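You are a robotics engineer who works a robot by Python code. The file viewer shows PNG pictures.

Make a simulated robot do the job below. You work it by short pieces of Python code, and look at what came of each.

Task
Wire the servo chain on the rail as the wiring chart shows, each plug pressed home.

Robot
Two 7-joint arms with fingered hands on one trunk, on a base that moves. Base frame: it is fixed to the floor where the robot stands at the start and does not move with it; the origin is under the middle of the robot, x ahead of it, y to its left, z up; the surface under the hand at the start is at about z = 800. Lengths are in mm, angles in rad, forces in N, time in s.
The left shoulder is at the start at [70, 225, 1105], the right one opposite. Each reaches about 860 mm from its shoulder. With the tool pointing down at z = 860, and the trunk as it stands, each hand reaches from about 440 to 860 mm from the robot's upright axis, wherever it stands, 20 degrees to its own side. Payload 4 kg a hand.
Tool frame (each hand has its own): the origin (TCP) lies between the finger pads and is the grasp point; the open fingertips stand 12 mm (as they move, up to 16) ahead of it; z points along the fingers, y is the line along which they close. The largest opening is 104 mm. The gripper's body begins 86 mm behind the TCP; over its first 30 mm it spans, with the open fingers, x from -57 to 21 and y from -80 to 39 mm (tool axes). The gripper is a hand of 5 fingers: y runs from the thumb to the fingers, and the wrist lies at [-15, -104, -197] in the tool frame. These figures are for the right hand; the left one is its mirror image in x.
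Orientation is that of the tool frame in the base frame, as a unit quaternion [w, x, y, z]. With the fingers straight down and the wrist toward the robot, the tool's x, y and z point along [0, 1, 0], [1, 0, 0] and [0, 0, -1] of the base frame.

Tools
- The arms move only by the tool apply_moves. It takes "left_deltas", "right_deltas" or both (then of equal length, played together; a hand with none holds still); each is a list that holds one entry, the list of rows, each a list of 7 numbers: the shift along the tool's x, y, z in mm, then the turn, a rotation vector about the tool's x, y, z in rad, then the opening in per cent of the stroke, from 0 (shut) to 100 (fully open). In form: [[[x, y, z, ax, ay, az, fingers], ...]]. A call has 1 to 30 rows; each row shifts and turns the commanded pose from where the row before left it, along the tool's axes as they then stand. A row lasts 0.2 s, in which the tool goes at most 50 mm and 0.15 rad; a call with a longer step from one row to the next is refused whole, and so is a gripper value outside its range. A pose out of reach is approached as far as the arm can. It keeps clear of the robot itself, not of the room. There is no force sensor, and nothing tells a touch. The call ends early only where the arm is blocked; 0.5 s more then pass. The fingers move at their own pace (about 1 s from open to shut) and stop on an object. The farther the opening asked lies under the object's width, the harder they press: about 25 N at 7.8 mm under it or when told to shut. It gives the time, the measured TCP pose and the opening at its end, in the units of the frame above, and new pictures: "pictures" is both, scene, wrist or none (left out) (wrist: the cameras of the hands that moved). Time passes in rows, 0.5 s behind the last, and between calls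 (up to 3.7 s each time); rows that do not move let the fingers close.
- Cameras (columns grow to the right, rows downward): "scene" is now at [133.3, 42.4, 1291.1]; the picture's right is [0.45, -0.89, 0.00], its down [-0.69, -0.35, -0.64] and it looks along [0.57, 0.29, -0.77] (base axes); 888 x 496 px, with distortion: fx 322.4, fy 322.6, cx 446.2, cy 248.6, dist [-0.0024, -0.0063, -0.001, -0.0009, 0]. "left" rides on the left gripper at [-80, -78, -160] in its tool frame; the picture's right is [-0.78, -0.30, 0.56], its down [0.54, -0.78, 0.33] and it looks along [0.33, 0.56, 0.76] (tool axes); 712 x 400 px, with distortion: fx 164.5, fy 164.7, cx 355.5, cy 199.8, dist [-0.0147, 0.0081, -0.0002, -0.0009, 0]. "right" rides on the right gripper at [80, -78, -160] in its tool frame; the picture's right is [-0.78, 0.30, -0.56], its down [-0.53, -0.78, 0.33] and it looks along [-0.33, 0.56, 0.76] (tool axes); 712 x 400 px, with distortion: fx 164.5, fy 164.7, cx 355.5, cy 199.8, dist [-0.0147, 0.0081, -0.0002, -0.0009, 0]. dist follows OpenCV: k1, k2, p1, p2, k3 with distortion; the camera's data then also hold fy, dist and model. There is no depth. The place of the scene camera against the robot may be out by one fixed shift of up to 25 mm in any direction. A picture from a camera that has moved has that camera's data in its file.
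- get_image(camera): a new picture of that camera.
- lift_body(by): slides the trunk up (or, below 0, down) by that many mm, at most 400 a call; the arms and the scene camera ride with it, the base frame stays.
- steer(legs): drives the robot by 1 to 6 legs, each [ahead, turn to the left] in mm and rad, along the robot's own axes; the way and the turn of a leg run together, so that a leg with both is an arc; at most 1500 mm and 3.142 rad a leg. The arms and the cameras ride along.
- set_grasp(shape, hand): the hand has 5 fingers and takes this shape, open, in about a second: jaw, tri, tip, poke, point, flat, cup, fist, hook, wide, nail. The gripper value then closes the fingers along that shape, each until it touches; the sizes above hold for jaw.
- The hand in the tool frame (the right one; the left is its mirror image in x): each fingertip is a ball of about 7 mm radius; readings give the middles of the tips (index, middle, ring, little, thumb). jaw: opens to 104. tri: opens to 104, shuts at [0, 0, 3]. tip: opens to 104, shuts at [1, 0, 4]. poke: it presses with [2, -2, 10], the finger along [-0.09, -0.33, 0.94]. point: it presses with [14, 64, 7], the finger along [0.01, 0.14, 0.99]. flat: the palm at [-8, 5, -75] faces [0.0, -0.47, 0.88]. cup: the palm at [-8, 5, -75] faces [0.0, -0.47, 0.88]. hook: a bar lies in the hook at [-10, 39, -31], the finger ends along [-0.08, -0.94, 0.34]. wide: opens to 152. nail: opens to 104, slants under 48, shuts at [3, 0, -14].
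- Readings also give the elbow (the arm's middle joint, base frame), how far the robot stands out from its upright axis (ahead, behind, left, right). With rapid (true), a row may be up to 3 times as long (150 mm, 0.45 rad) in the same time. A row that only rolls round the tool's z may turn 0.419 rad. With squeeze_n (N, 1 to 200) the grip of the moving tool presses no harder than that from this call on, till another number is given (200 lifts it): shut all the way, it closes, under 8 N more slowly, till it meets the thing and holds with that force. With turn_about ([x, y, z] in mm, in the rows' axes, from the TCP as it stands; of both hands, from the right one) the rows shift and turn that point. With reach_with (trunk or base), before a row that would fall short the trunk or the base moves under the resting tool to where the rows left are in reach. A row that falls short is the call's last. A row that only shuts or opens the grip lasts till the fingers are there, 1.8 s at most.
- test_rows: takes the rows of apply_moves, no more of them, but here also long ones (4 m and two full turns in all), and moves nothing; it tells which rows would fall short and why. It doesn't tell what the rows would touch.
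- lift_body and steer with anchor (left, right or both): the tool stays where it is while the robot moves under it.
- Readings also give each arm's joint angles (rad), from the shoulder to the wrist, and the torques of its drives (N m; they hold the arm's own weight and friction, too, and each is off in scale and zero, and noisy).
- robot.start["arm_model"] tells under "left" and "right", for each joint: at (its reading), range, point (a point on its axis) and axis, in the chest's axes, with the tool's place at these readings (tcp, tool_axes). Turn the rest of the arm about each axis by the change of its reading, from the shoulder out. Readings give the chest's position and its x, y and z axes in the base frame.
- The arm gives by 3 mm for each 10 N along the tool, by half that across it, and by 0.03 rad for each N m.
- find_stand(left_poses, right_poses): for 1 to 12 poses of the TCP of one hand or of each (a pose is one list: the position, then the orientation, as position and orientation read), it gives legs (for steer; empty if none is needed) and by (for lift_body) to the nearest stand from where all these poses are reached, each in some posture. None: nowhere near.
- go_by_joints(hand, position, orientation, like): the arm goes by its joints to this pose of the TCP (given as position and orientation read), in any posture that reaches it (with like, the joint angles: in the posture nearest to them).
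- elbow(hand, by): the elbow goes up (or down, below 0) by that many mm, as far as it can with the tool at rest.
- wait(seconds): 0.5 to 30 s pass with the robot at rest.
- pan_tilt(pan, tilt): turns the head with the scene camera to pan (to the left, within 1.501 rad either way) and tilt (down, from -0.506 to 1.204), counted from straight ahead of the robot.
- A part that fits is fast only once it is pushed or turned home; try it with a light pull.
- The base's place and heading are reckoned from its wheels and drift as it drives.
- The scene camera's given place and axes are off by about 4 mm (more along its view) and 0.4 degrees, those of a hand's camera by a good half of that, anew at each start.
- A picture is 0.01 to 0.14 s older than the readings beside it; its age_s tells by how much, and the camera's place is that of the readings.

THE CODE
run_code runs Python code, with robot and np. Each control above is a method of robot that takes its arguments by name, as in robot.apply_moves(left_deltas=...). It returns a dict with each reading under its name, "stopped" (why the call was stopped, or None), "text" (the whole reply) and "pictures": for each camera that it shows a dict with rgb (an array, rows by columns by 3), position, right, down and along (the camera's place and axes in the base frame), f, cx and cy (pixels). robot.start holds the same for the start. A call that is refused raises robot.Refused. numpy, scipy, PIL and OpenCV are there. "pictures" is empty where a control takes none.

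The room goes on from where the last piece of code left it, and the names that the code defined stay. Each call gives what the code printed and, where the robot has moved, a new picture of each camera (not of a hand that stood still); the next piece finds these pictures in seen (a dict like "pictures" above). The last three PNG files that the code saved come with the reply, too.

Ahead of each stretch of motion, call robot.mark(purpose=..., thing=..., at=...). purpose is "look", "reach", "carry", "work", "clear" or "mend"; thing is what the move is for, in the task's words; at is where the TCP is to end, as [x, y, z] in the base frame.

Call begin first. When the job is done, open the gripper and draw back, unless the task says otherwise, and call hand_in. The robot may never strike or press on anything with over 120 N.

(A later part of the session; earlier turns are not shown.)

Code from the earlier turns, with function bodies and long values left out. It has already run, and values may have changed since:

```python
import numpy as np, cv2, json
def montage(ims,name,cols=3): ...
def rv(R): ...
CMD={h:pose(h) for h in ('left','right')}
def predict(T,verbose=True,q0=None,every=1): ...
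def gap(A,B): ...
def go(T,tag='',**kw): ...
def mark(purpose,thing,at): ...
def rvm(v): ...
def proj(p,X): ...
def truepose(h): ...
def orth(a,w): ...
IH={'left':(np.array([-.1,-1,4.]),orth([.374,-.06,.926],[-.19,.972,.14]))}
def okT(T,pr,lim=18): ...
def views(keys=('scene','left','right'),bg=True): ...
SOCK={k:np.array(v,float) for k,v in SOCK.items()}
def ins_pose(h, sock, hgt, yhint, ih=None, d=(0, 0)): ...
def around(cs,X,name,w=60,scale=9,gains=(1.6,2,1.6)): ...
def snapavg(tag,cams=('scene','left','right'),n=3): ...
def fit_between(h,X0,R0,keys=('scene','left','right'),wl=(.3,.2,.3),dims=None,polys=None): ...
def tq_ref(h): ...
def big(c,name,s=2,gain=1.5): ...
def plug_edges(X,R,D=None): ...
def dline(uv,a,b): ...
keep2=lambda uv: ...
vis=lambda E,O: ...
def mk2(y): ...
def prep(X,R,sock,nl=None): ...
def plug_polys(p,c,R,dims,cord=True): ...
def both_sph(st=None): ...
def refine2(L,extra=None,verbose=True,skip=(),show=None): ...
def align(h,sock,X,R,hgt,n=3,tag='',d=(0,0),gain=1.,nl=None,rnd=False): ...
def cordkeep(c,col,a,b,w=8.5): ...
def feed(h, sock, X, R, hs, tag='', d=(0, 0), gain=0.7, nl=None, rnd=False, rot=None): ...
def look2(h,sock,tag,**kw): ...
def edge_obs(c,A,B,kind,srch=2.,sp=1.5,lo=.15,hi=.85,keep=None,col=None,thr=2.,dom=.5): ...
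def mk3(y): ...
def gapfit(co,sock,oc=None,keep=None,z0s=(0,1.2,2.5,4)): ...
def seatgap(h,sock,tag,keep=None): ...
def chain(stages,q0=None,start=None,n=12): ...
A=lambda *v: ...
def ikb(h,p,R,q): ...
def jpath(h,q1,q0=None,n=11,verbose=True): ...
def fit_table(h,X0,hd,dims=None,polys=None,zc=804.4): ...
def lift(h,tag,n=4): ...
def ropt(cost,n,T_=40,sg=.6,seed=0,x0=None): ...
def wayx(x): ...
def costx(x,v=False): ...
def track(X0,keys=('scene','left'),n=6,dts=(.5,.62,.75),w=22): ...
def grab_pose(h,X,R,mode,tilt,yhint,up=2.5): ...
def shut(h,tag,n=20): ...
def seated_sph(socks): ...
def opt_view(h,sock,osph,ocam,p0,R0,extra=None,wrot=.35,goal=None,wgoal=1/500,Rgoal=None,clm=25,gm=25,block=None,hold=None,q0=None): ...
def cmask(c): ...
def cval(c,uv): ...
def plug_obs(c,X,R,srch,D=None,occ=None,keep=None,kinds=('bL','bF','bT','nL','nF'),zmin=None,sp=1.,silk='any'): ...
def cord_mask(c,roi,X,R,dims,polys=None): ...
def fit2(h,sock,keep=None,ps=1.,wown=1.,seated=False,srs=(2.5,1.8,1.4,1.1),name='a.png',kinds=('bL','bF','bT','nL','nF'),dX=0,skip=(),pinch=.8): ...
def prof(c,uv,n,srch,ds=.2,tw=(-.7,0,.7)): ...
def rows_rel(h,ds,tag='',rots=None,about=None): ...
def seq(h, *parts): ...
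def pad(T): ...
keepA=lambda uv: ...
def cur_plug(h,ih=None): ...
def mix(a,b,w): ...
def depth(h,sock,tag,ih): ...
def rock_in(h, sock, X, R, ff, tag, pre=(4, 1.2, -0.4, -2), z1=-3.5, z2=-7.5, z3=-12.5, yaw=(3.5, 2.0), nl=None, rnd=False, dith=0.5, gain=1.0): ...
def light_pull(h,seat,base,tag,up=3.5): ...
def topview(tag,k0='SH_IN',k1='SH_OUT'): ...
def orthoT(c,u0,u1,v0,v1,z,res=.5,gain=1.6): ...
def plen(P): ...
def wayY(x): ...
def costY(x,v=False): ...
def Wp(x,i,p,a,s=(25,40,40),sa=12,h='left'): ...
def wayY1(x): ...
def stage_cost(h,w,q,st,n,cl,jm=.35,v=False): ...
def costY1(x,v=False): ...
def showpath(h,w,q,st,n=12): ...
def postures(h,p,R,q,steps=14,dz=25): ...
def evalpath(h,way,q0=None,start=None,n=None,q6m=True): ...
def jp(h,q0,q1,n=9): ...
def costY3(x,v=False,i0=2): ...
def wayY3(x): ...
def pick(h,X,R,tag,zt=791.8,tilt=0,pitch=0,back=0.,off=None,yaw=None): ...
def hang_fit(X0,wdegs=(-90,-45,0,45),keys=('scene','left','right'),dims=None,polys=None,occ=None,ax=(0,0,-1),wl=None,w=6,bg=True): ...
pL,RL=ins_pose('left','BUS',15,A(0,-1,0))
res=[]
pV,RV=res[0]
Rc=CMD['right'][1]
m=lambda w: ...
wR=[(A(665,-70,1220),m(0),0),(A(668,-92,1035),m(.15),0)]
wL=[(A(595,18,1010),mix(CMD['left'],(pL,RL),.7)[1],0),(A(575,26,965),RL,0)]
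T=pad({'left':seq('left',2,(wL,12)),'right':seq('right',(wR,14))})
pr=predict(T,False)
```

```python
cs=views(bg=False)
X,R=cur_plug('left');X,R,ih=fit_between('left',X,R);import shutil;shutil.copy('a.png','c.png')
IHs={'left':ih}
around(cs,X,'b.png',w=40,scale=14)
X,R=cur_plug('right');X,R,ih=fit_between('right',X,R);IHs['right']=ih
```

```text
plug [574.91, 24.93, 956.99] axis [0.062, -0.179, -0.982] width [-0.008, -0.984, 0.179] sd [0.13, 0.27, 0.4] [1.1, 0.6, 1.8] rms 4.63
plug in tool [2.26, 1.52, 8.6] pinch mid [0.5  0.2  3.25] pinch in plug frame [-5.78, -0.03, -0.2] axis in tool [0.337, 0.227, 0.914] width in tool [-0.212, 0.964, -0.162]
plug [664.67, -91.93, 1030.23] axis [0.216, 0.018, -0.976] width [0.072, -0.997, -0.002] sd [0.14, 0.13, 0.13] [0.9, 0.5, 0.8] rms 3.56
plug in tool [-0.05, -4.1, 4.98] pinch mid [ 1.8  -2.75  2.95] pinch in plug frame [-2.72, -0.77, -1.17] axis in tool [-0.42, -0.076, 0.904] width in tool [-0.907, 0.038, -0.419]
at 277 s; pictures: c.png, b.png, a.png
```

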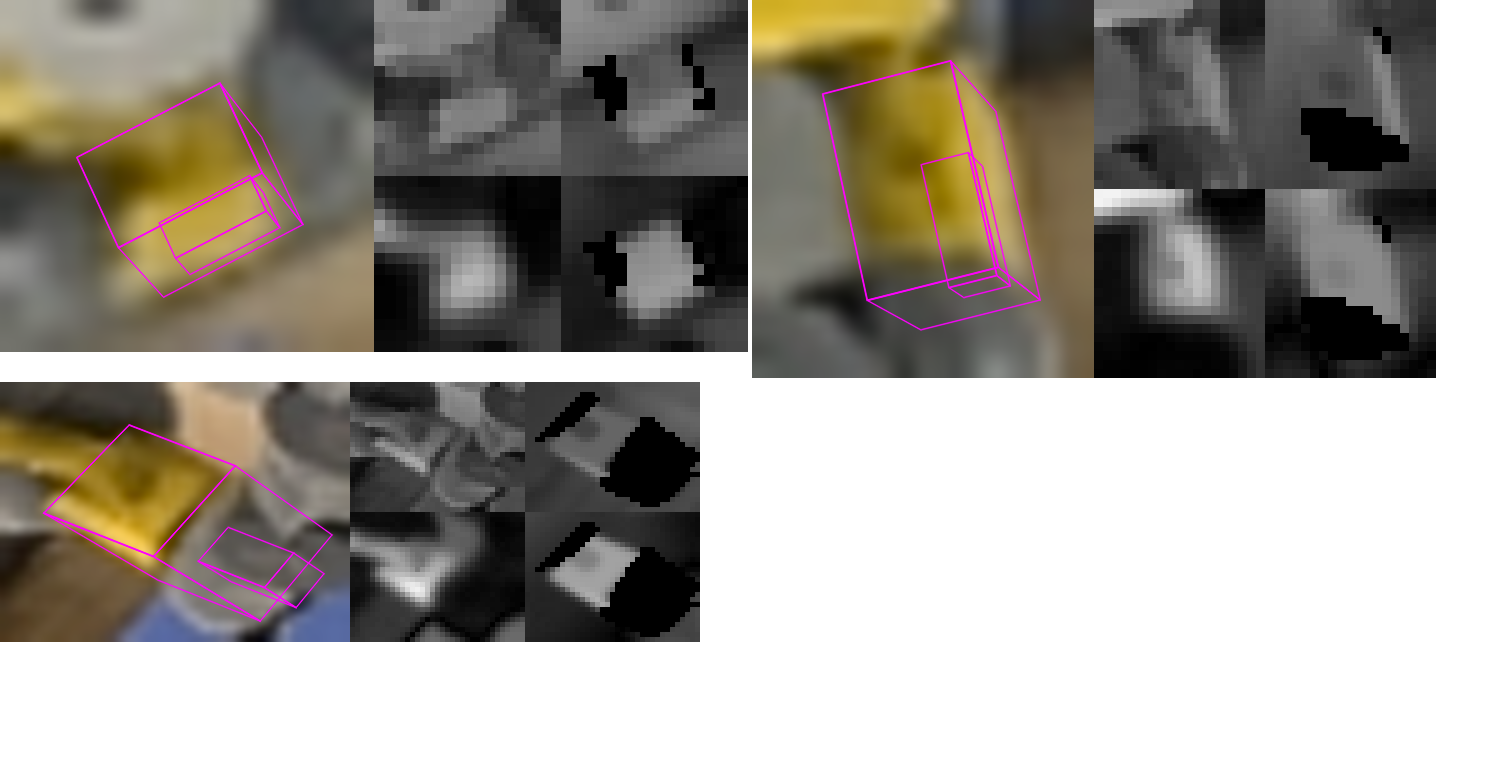

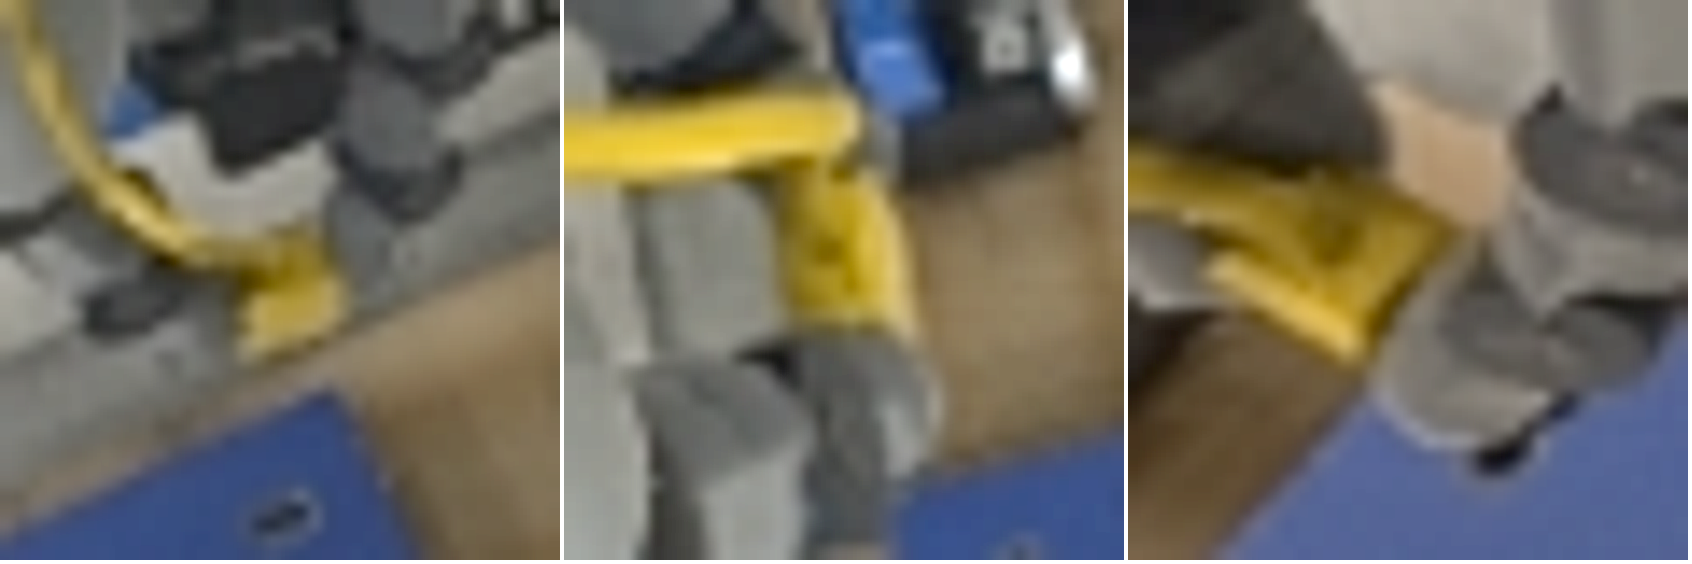

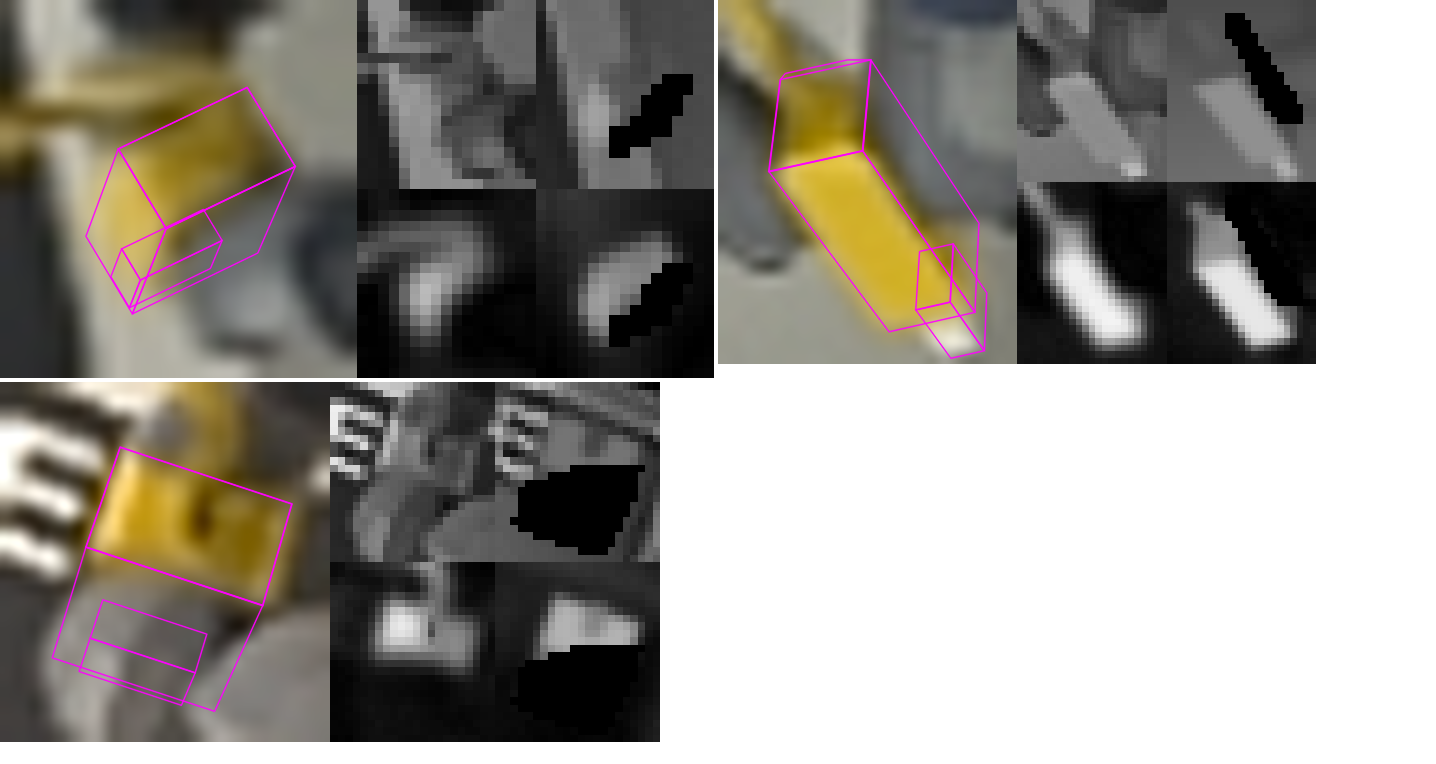

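```python
IH['right']=IHs['right']
IH['left']=(A(1.9,.9,7.6),orth([.32,.1,.94],[-.19,.98,-.04]))
pL,RL=ins_pose('left','BUS',15,A(0,-1,0));print(pL,RL)
wR=[(A(657,-94,950),m(.45),0),(pV,RV,0)]
wL=[(A(574,28,915),mix(CMD['left'],(pL,RL),.7)[1],0),(pL,RL,0)]
T=pad({'left':seq('left',(wL,11)),'right':seq('right',(wR,11))})
pr=predict(T);
if okT(T,pr):
    mark('carry','yellow lead to CONTROL BUS',pL);go(T,'y_hover')
    s=snapavg('y_hover')
    for k in ('left','right'): big(s[k],k[0]+'_.png')
    cs=views(bg=False);around(cs,SOCK['BUS']+[0,0,20],'b.png',w=56,scale=11)
```

```text
[584.52  28.92 875.06] [[ 0.93  0.17 -0.33]
 [ 0.19 -0.98  0.04]
 [-0.32 -0.1  -0.94]]
rows 11 {'left': (np.float64(11.5), np.float64(0.01)), 'right': (np.float64(20.8), np.float64(0.053))}
l 0 [575.  26. 962.] ok elb [ 535.  426. 1125.] arm 105 cyc hand 86 chart 0.50 0.49 -1.01 1.85 1.05 -1.14 -0.09
l 1 [575.  26. 956.] ok elb [ 533.  425. 1124.] arm 103 cyc hand 83 chart 0.49 0.48 -1.01 1.84 1.05 -1.13 -0.10
l 2 [574.  27. 948.] ok elb [ 531.  424. 1122.] arm 99 cyc hand 79 chart 0.49 0.48 -1.02 1.82 1.04 -1.12 -0.11
l 3 [574.  27. 936.] ok elb [ 529.  422. 1120.] arm 95 cyc hand 73 chart 0.48 0.47 -1.03 1.79 1.04 -1.10 -0.12
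l 4 [574.  28. 925.] ok elb [ 527.  420. 1118.] arm 92 cyc hand 67 chart 0.47 0.46 -1.03 1.76 1.03 -1.09 -0.14
l 5 [574.  28. 914.] ok elb [ 525.  418. 1116.] arm 88 cyc hand 61 chart 0.46 0.46 -1.04 1.73 1.02 -1.08 -0.15
l 6 [575.  28. 903.] ok elb [ 523.  416. 1114.] arm 85 cyc hand 54 chart 0.46 0.45 -1.05 1.69 1.03 -1.06 -0.17
l 7 [578.  29. 891.] ok elb [ 522.  413. 1112.] arm 83 cyc hand 46 chart 0.46 0.44 -1.05 1.65 1.03 -1.04 -0.20
l 8 [581.  29. 883.] ok elb [ 522.  410. 1111.] arm 82 cyc hand 39 chart 0.46 0.43 -1.05 1.62 1.04 -1.03 -0.22
l 9 [583.  29. 878.] ok elb [ 522.  408. 1111.] arm 81 cyc hand 35 chart 0.46 0.42 -1.05 1.60 1.04 -1.02 -0.23
l 10 [585.  29. 875.] ok elb [ 522.  407. 1110.] arm 81 cyc hand 32 chart 0.46 0.42 -1.05 1.59 1.04 -1.02 -0.24
r 0 [ 668.  -92. 1030.] ok elb [ 237. -321. 1130.] arm 59 rwall hand 69 chart 0.12 0.71 -0.52 2.05 0.68 -0.70 0.51
r 1 [ 667.  -93. 1019.] ok elb [ 234. -321. 1130.] arm 59 rwall hand 64 chart 0.11 0.71 -0.53 2.03 0.68 -0.65 0.48
r 2 [ 666.  -93. 1003.] ok elb [ 229. -320. 1129.] arm 52 cyc hand 58 chart 0.09 0.71 -0.55 1.99 0.69 -0.58 0.44
r 3 [663. -94. 983.] ok elb [ 224. -319. 1129.] arm 40 cyc hand 50 chart 0.08 0.72 -0.58 1.94 0.70 -0.49 0.39
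r 4 [660. -94. 963.] ok elb [ 221. -320. 1130.] arm 28 cyc hand 39 cyc 0.07 0.72 -0.62 1.88 0.72 -0.39 0.33
r 5 [655. -94. 943.] ok elb [ 220. -323. 1132.] arm 22 cyc hand 32 cyc 0.07 0.74 -0.68 1.82 0.75 -0.28 0.27
r 6 [649. -93. 923.] ok elb [ 223. -329. 1137.] arm 22 cyc hand 28 cyc 0.09 0.76 -0.77 1.76 0.80 -0.14 0.21
r 7 [641. -91. 904.] ok elb [ 229. -336. 1143.] arm 26 cyc hand 26 cyc 0.13 0.79 -0.89 1.69 0.82 0.01 0.17
r 8 [634. -89. 890.] ok elb [ 235. -339. 1146.] arm 28 cyc hand 26 cyc 0.17 0.80 -0.98 1.64 0.82 0.12 0.17
r 9 [629. -88. 881.] ok elb [ 238. -339. 1146.] arm 29 cyc hand 26 cyc 0.18 0.80 -1.04 1.61 0.80 0.18 0.17
r 10 [626. -87. 876.] ok elb [ 239. -339. 1146.] arm 30 cyc hand 25 gus 0.19 0.80 -1.06 1.59 0.79 0.22 0.18
hand-hand [91, 91, 92, 89, 86, 84, 81, 77, 74, 72, 70]
min clearance 22 cyc
['every row is in reach']
left err [ 0.16  0.18 -0.16] deg [ 0.31 -0.16  0.01]
right err [ 0.99 -2.6   1.02] deg [ 0.07 -0.63  0.25]
t 279.5 chest [ 228.84  127.29 1382.8 ] head -14.3
left p [584.68  29.1  874.9 ] open 8.2 elbow [ 522.13  409.47 1111.4 ] q 0.46 0.42 -1.06 1.59 1.04 -1.02 -0.24 arm 81 cyc hand 32 chart
right p [627.42 -89.39 877.5 ] open 4.6 elbow [ 239.6  -340.17 1145.4 ] q 0.20 0.79 -1.06 1.58 0.76 0.23 0.20 arm 31 cyc hand 26 cyc
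at 279 s; pictures: scene, right, left, l_.png, r_.png, b.png
```

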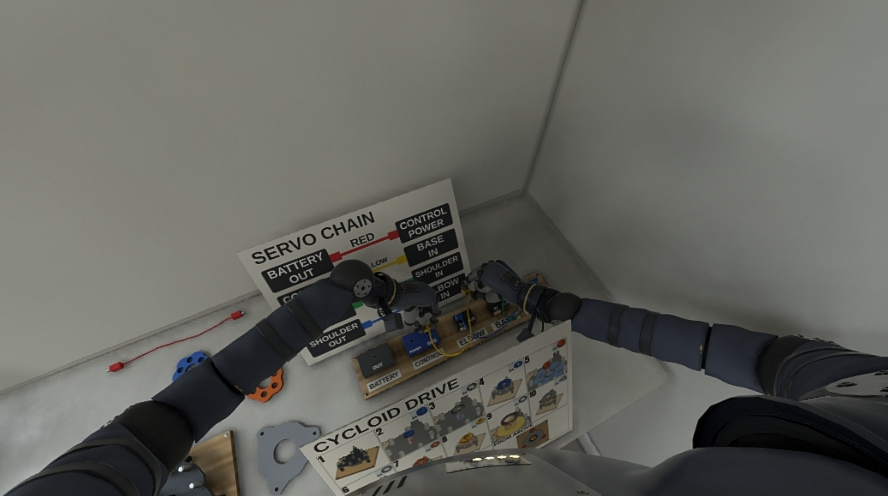

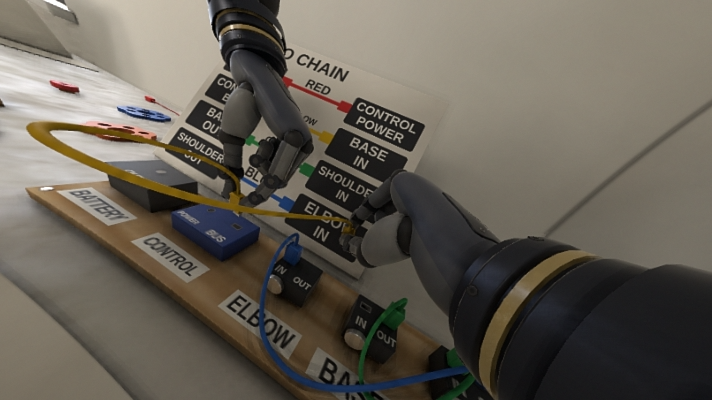

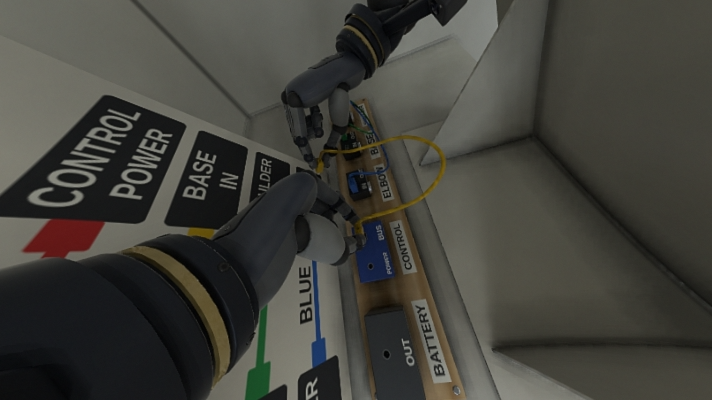

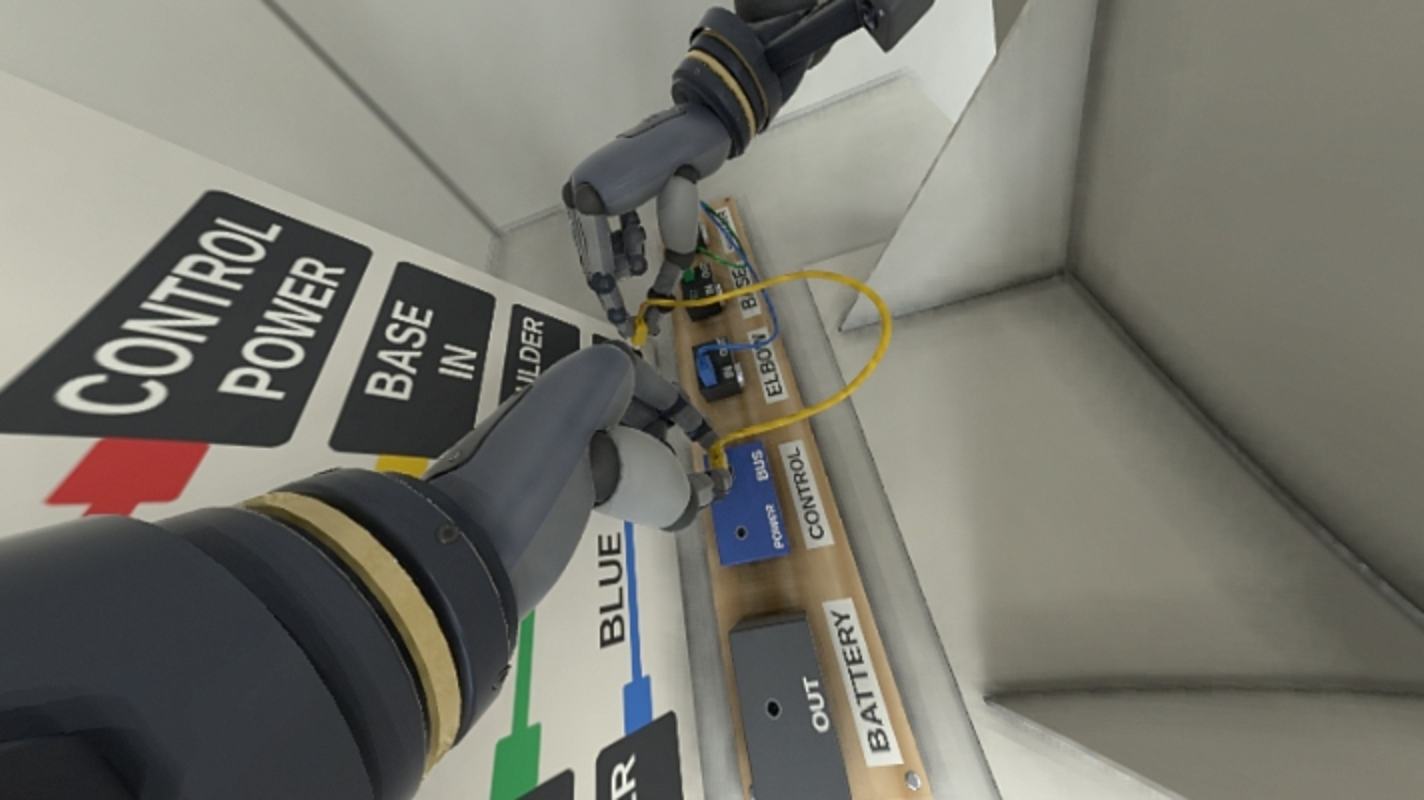

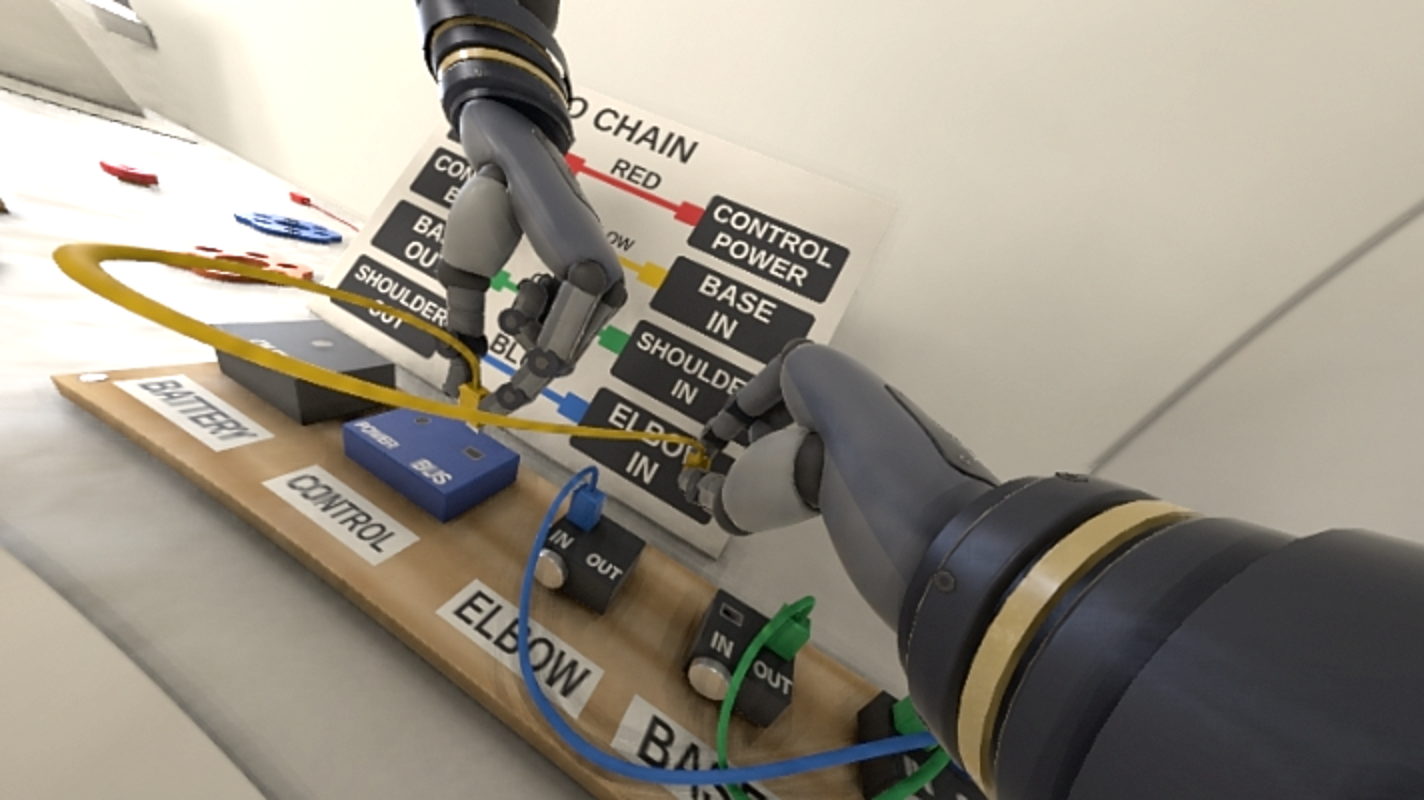

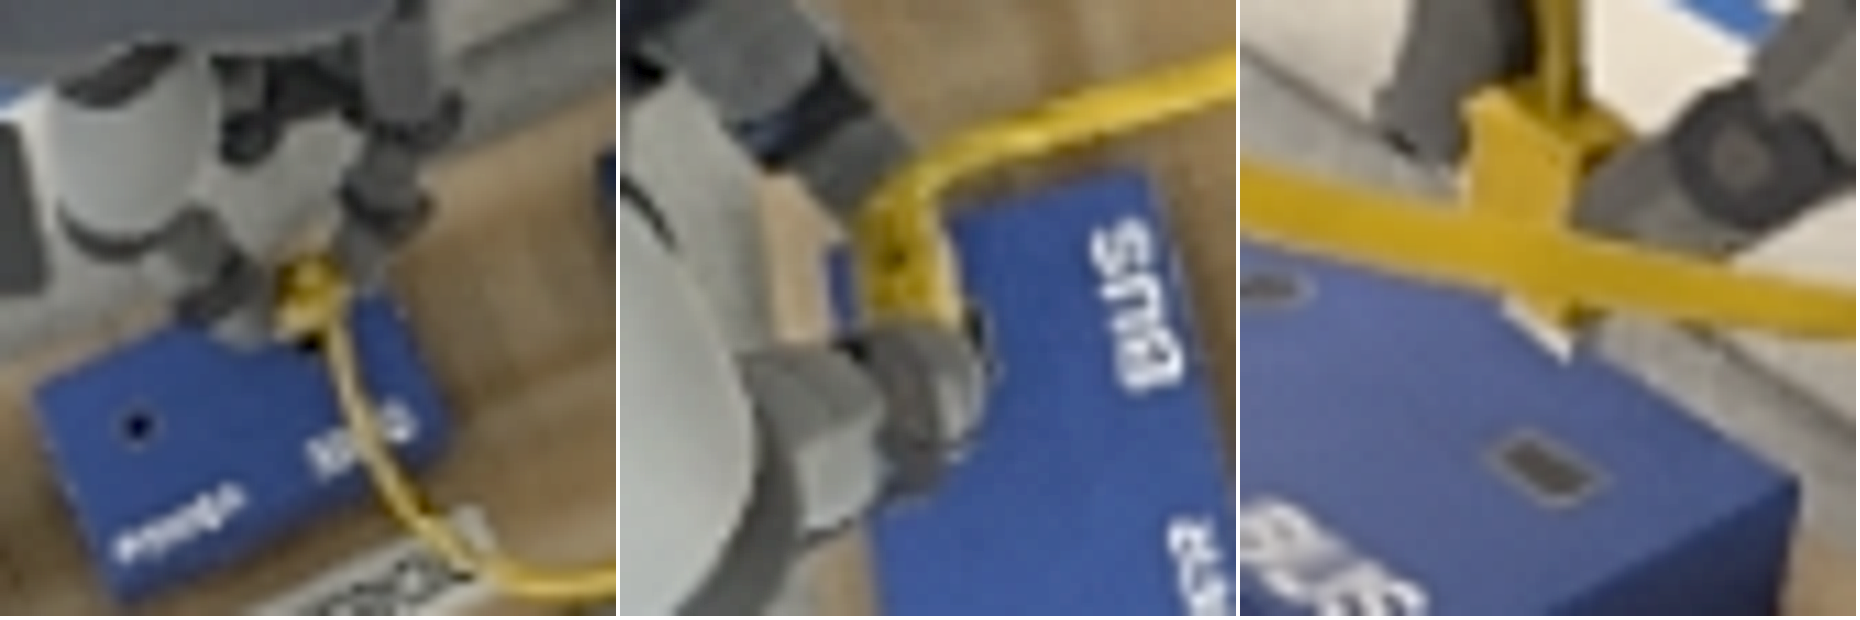

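```python
c=cs[2];o=np.round(proj(c,SOCK['BUS']+[0,0,20])-28)
def band(a,b,w):
    a=np.array(a,float);b=np.array(b,float);n=A(b[1]-a[1],a[0]-b[0]);n/=np.linalg.norm(n)
    return lambda uv,X=None: abs((uv-a)@n)>w
ka=o+A(0,197)/11-.5;kb=o+A(616,308)/11-.5;keepY=band(ka,kb,4.3)
d,X,R=fit2('left','BUS',keepY,ps=1.5,skip=('BUS',))
```

```text
refine2 right 23 ['BASE_IN'] 14 med 0.06 [ 0.45  1.18 -0.27] [ 0.01  0.08 -0.01]
refine2 left 19 no rims [ 0.35  0.3  -0.17 -0.    0.   -0.  ]
in tool [1.31, 0.47, 6.06] axis [0.348, 0.075, 0.935] pinch in plug [-2.93 -0.09 -0.21] change [-0.12  0.25  1.68] [ 1.75 -1.3  -1.83] n 34 med 0.11
tip-socket [0.72, 1.6, 17.14] shoulder gap 24.03 tilt u,v deg [1.5, 1.9] yaw -1.8
true-cmd [0.33 0.73 0.44] [ 0.19 -0.21 -0.  ]
at 279 s; pictures: a.png
```

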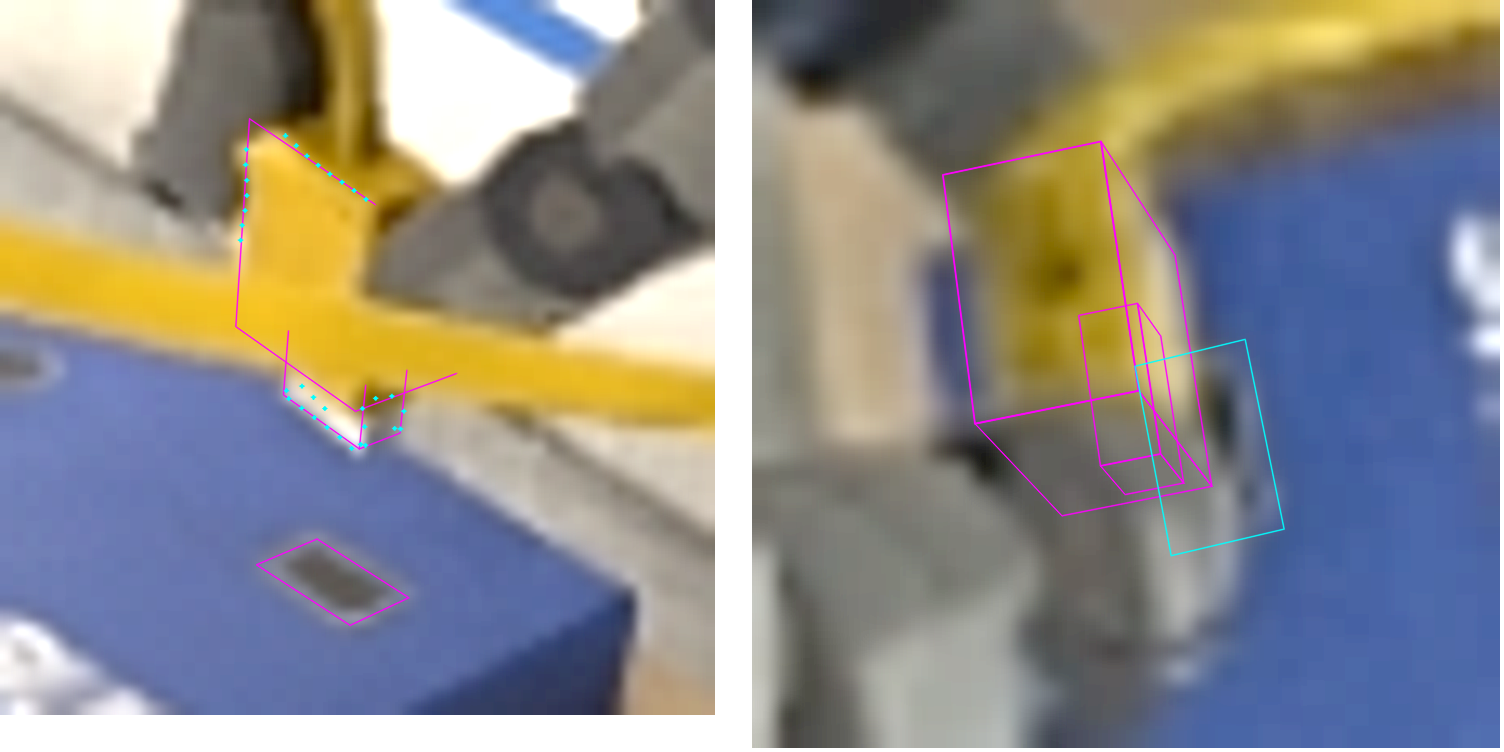

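```python
d,X,R=fit2('left','BUS',keepY,ps=1.5,skip=())
mark('work','yellow plug into CONTROL BUS',CMD['left'][0]-[0,0,24])
align('left','BUS',X,R,1.8,4,'mouthBUS')
snapavg('mouthBUS',('left','right'),3);tq_ref('left')
cs=views(('left','right'),False);around(cs,SOCK['BUS']+[0,0,20],'b.png',w=56,scale=11,gains=(2,1.6))
```

```text
refine2 right 23 ['BUS', 'BASE_IN'] 25 med 0.08 [ 0.43  1.17 -0.29] [ 0.01  0.08 -0.01]
refine2 left 19 no rims [ 0.35  0.3  -0.17 -0.    0.   -0.  ]
in tool [1.2, 0.5, 6.03] axis [0.347, 0.077, 0.935] pinch in plug [-2.87 -0.14 -0.29] change [-0.08 -0.06  0.06] [-0.13  0.02 -0.44] n 34 med 0.11
tip-socket [0.64, 1.5, 17.2] shoulder gap 24.09 tilt u,v deg [1.5, 1.8] yaw -2.3
true-cmd [0.33 0.73 0.44] [ 0.19 -0.21 -0.  ]
align rot [-1.8   1.51  2.27] shift [ -0.64  -1.5  -15.4 ]
step left [ -0.64  -1.5  -15.4 ] read err [1.25 0.02 0.75] open 8.2 tq [10.44, 0.34, 4.02, 4.66, 0.58, 0.72, 0.06]
at 281 s; pictures: scene, left, a.png, b.png
```

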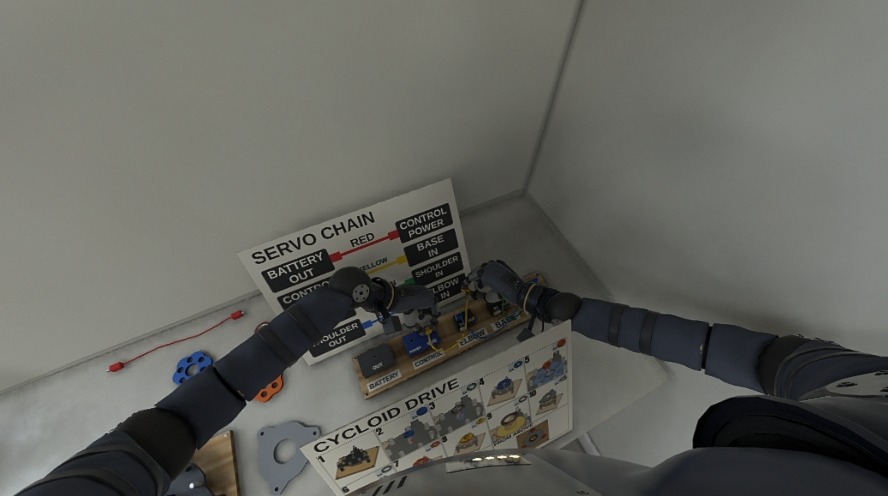

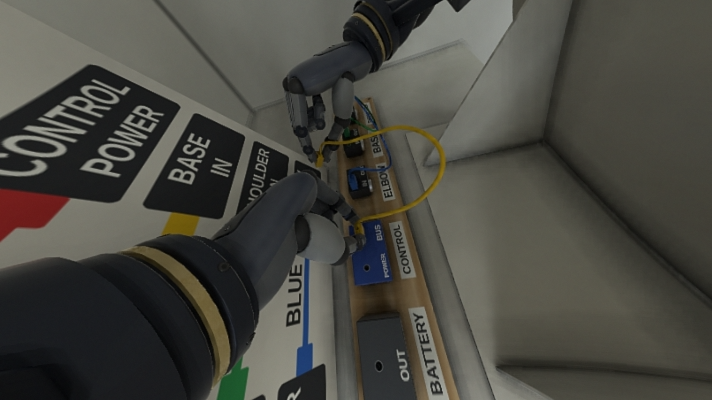

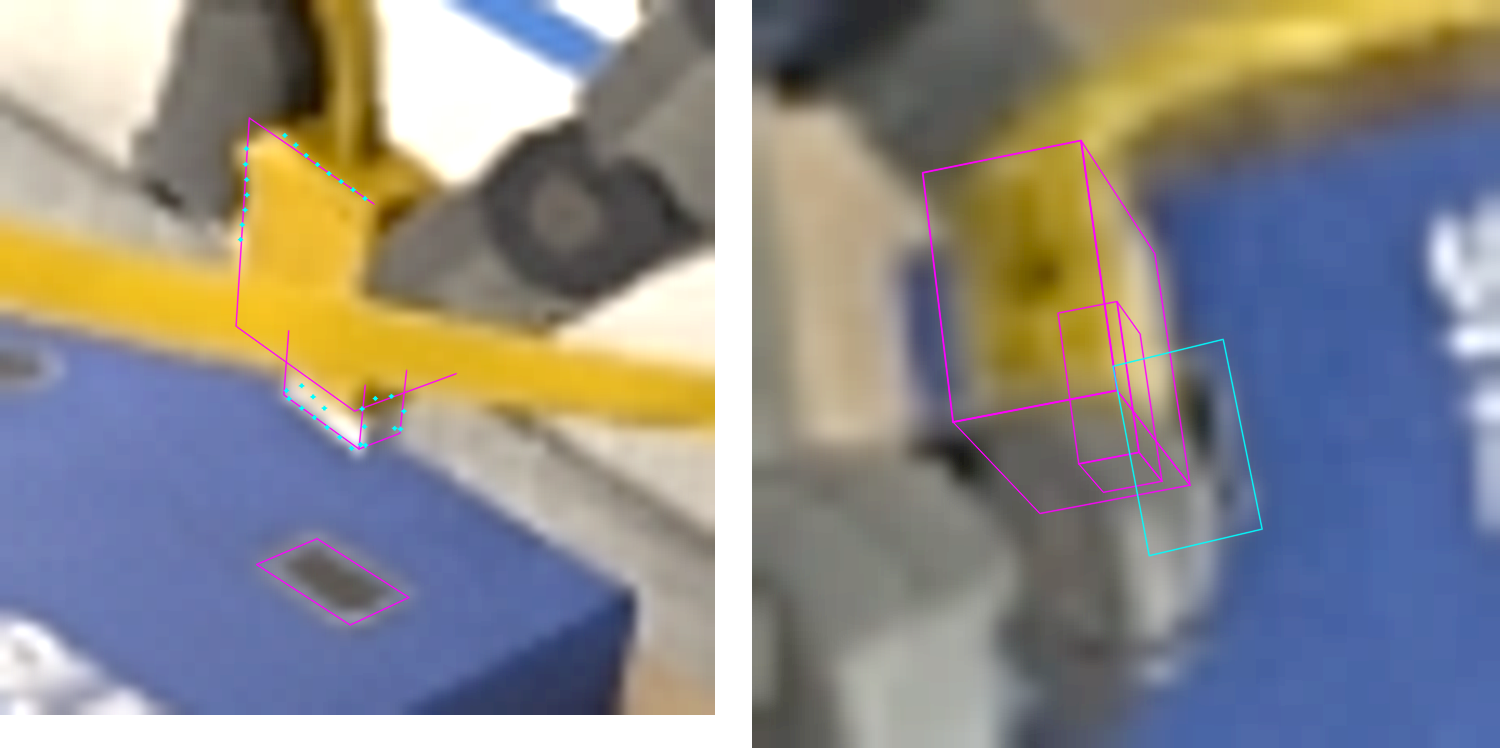

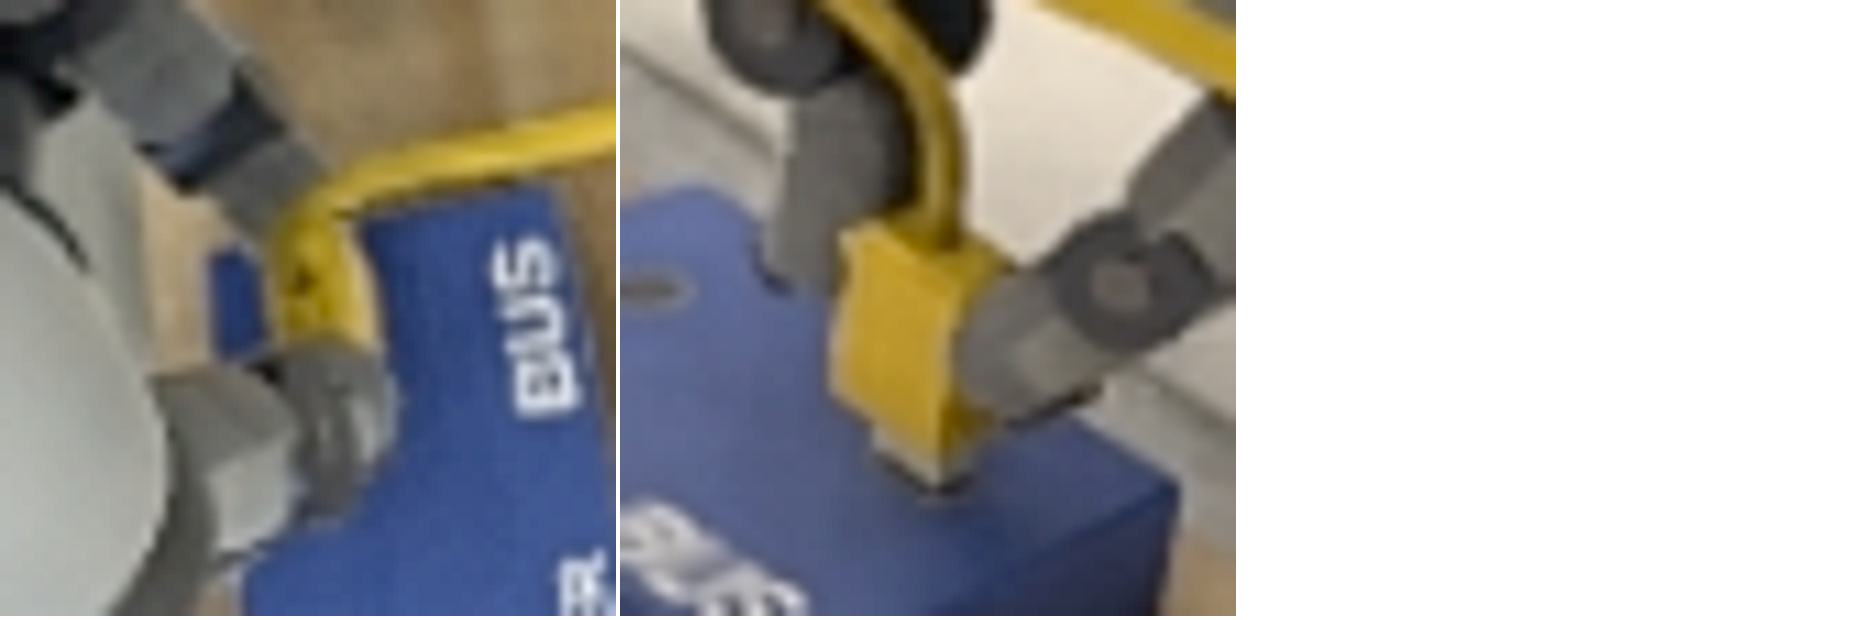

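```python
d,X,R=fit2('left','BUS',None,ps=1.2,skip=('BUS',))
d,X,R=fit2('left','BUS',None,ps=1.2,skip=('BUS',))
```

```text
refine2 right 23 ['BASE_IN'] 14 med 0.08 [ 0.55  1.08 -0.33] [ 0.02  0.07 -0.  ]
refine2 left 18 no rims [-1.68 -0.22 -0.1  -0.    0.   -0.  ]
in tool [0.6, 0.82, 7.25] axis [0.402, 0.008, 0.916] pinch in plug [-3.58 -1.04 -0.61] change [-0.92 -0.45 -0.95] [ 4.56 -2.42 -0.1 ] n 42 med 0.06
tip-socket [-0.23, 0.45, 1.88] shoulder gap 8.75 tilt u,v deg [2.3, 4.4] yaw 0.2
true-cmd [0.31 0.26 1.4 ] [ 0.07 -0.07  0.21]
refine2 right 23 ['BASE_IN'] 14 med 0.08 [ 0.55  1.08 -0.33] [ 0.02  0.07 -0.  ]
refine2 left 18 no rims [-1.68 -0.22 -0.1  -0.    0.   -0.  ]
in tool [0.52, 0.89, 7.23] axis [0.405, -0.001, 0.914] pinch in plug [-3.52 -1.15 -0.66] change [-0.05 -0.08  0.04] [ 0.51 -0.07  0.15] n 41 med 0.07
tip-socket [-0.26, 0.53, 1.93] shoulder gap 8.80 tilt u,v deg [2.4, 4.9] yaw 0.4
true-cmd [0.31 0.26 1.4 ] [ 0.07 -0.07  0.21]
at 281 s; pictures: a.png
```

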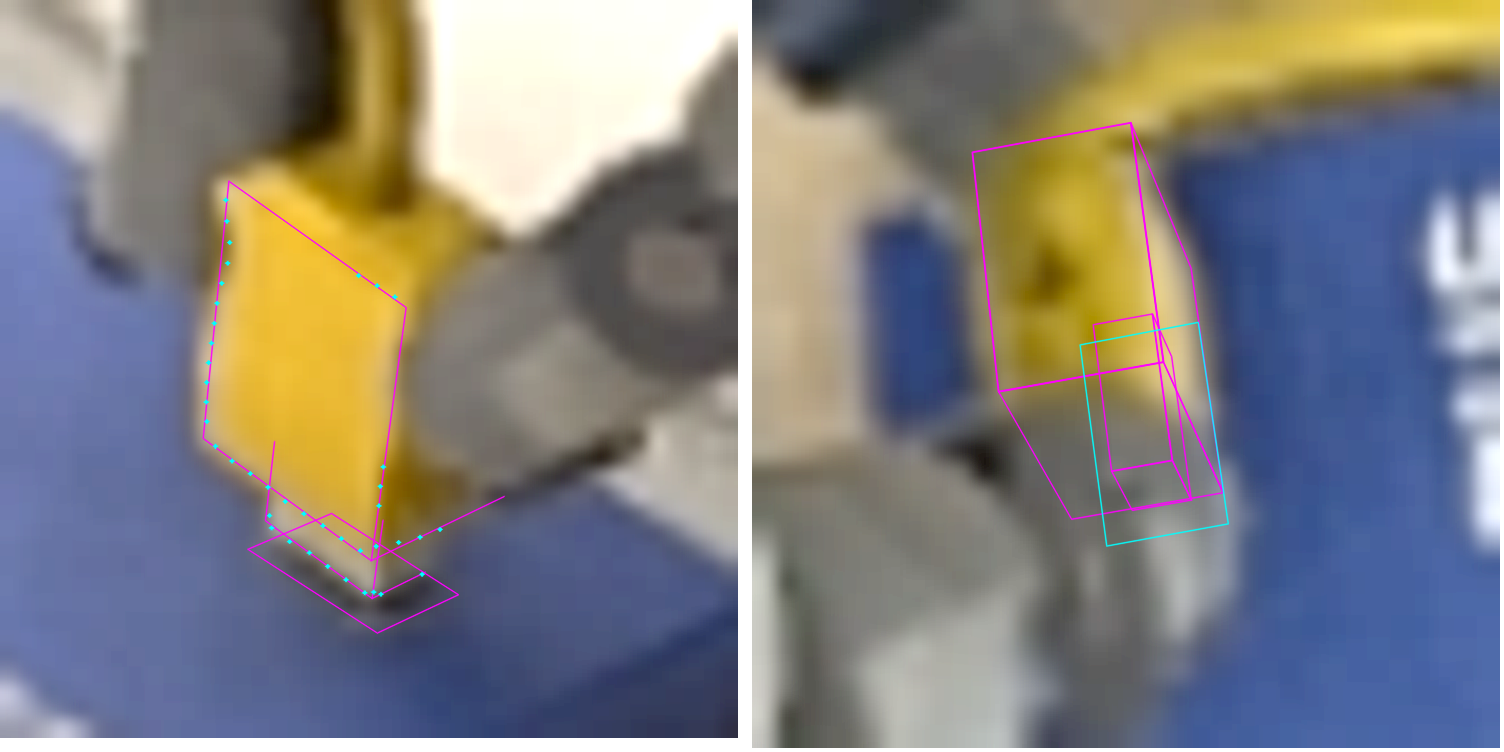

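```python
free=truepose('left')[0]-CMD['left'][0];ihA=IH['left']
rock_in('left','BUS',X,R,(0,-.5),'inBUS',pre=(1.6,.6,-.6,-2),gain=.75)
depth('left','BUS','inBUS',ihA)
g,im=seatgap('left','BUS','inBUS');montage([im],'a.png',1)
```

```text
rot [-3.7   1.78 -0.19] shift [  1.03   3.57 -14.48]
tip-socket [1.11, -0.33, -7.38] shoulder gap -0.48 tilt u,v deg [0.6, 0.7] yaw 0.2
true-cmd [ 1.41 -2.31  6.51] [-2.1, 11.1, 5.0] [0.7, -10.9, 1.9]
force by hand [  0.34   0.3  -11.25]
   z0 0 gap 0.83 score 27
   z0 1.2 gap 0.83 score 26
   z0 2.5 gap 0.83 score 26
   z0 4 gap 0.80 score 22
inBUS gap 0.83 xy [ 0.06 -0.04] rot [2.78 1.32 1.26] tool [586.96  29.46 851.68] true-cmd [ 1.41 -2.31  6.51]
force by hand [  0.34   0.3  -11.25]
at 284 s; pictures: scene, left, a.png
```

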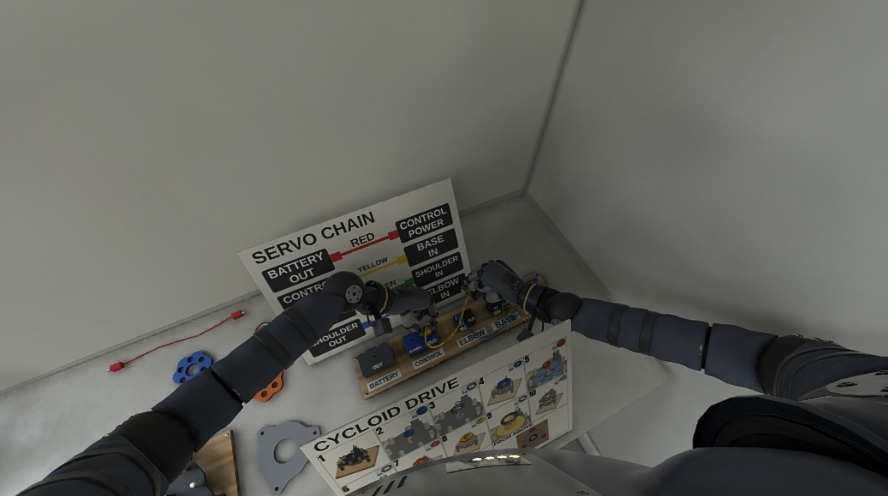

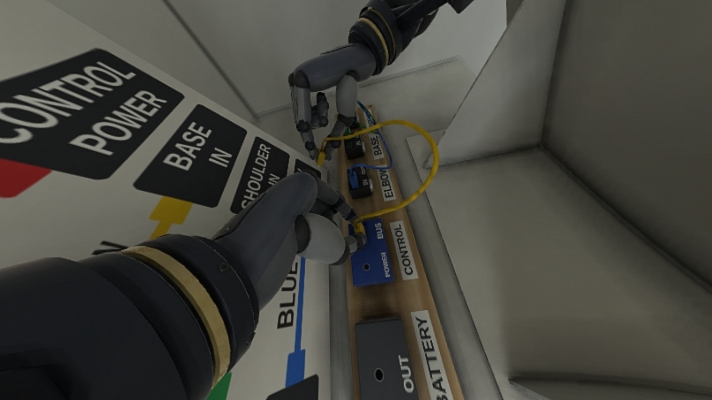

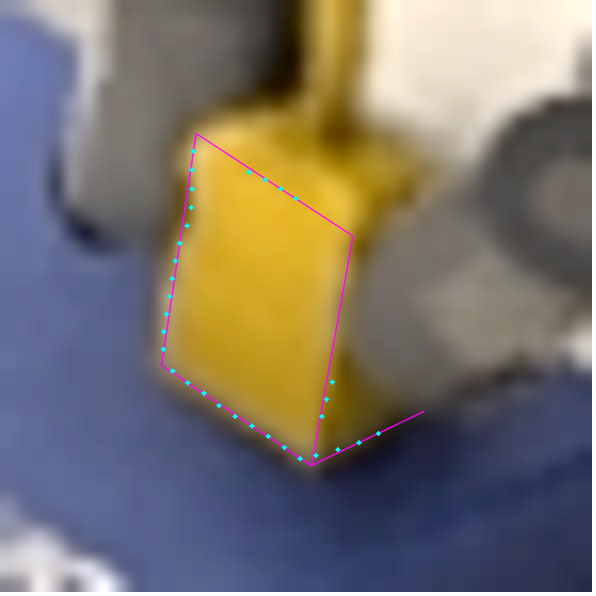

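```python
rows_rel('left',[A(-.3,0,-1),A(-.5,.2,-2),A(-.6,.3,-3),A(-.6,.3,-3.5)],'homeBUS',rots=[(0,0,1.2),(0,0,-1.2),(0,0,.6),(0,0,0)])
depth('left','BUS','homeBUS',ihA)
g,im=seatgap('left','BUS','homeBUS');montage([im],'a.png',1)
```

```text
tip-socket [0.98, -0.33, -7.94] shoulder gap -1.04 tilt u,v deg [0.7, 0.7] yaw 0.1
true-cmd [ 1.83 -2.64  9.45] [-2.1, 11.1, 5.0] [1.9, -11.0, 2.2]
force by hand [  0.39   0.29 -16.49]
   z0 0 gap 0.63 score 22
   z0 1.2 gap 0.64 score 21
   z0 2.5 gap 0.62 score 23
   z0 4 gap 0.71 score 24
homeBUS gap 0.71 xy [-0.22  0.07] rot [-1.78  7.74  0.99] tool [586.77  29.43 851.12] true-cmd [ 1.83 -2.64  9.45]
force by hand [  0.39   0.29 -16.49]
at 286 s; pictures: scene, a.png
```

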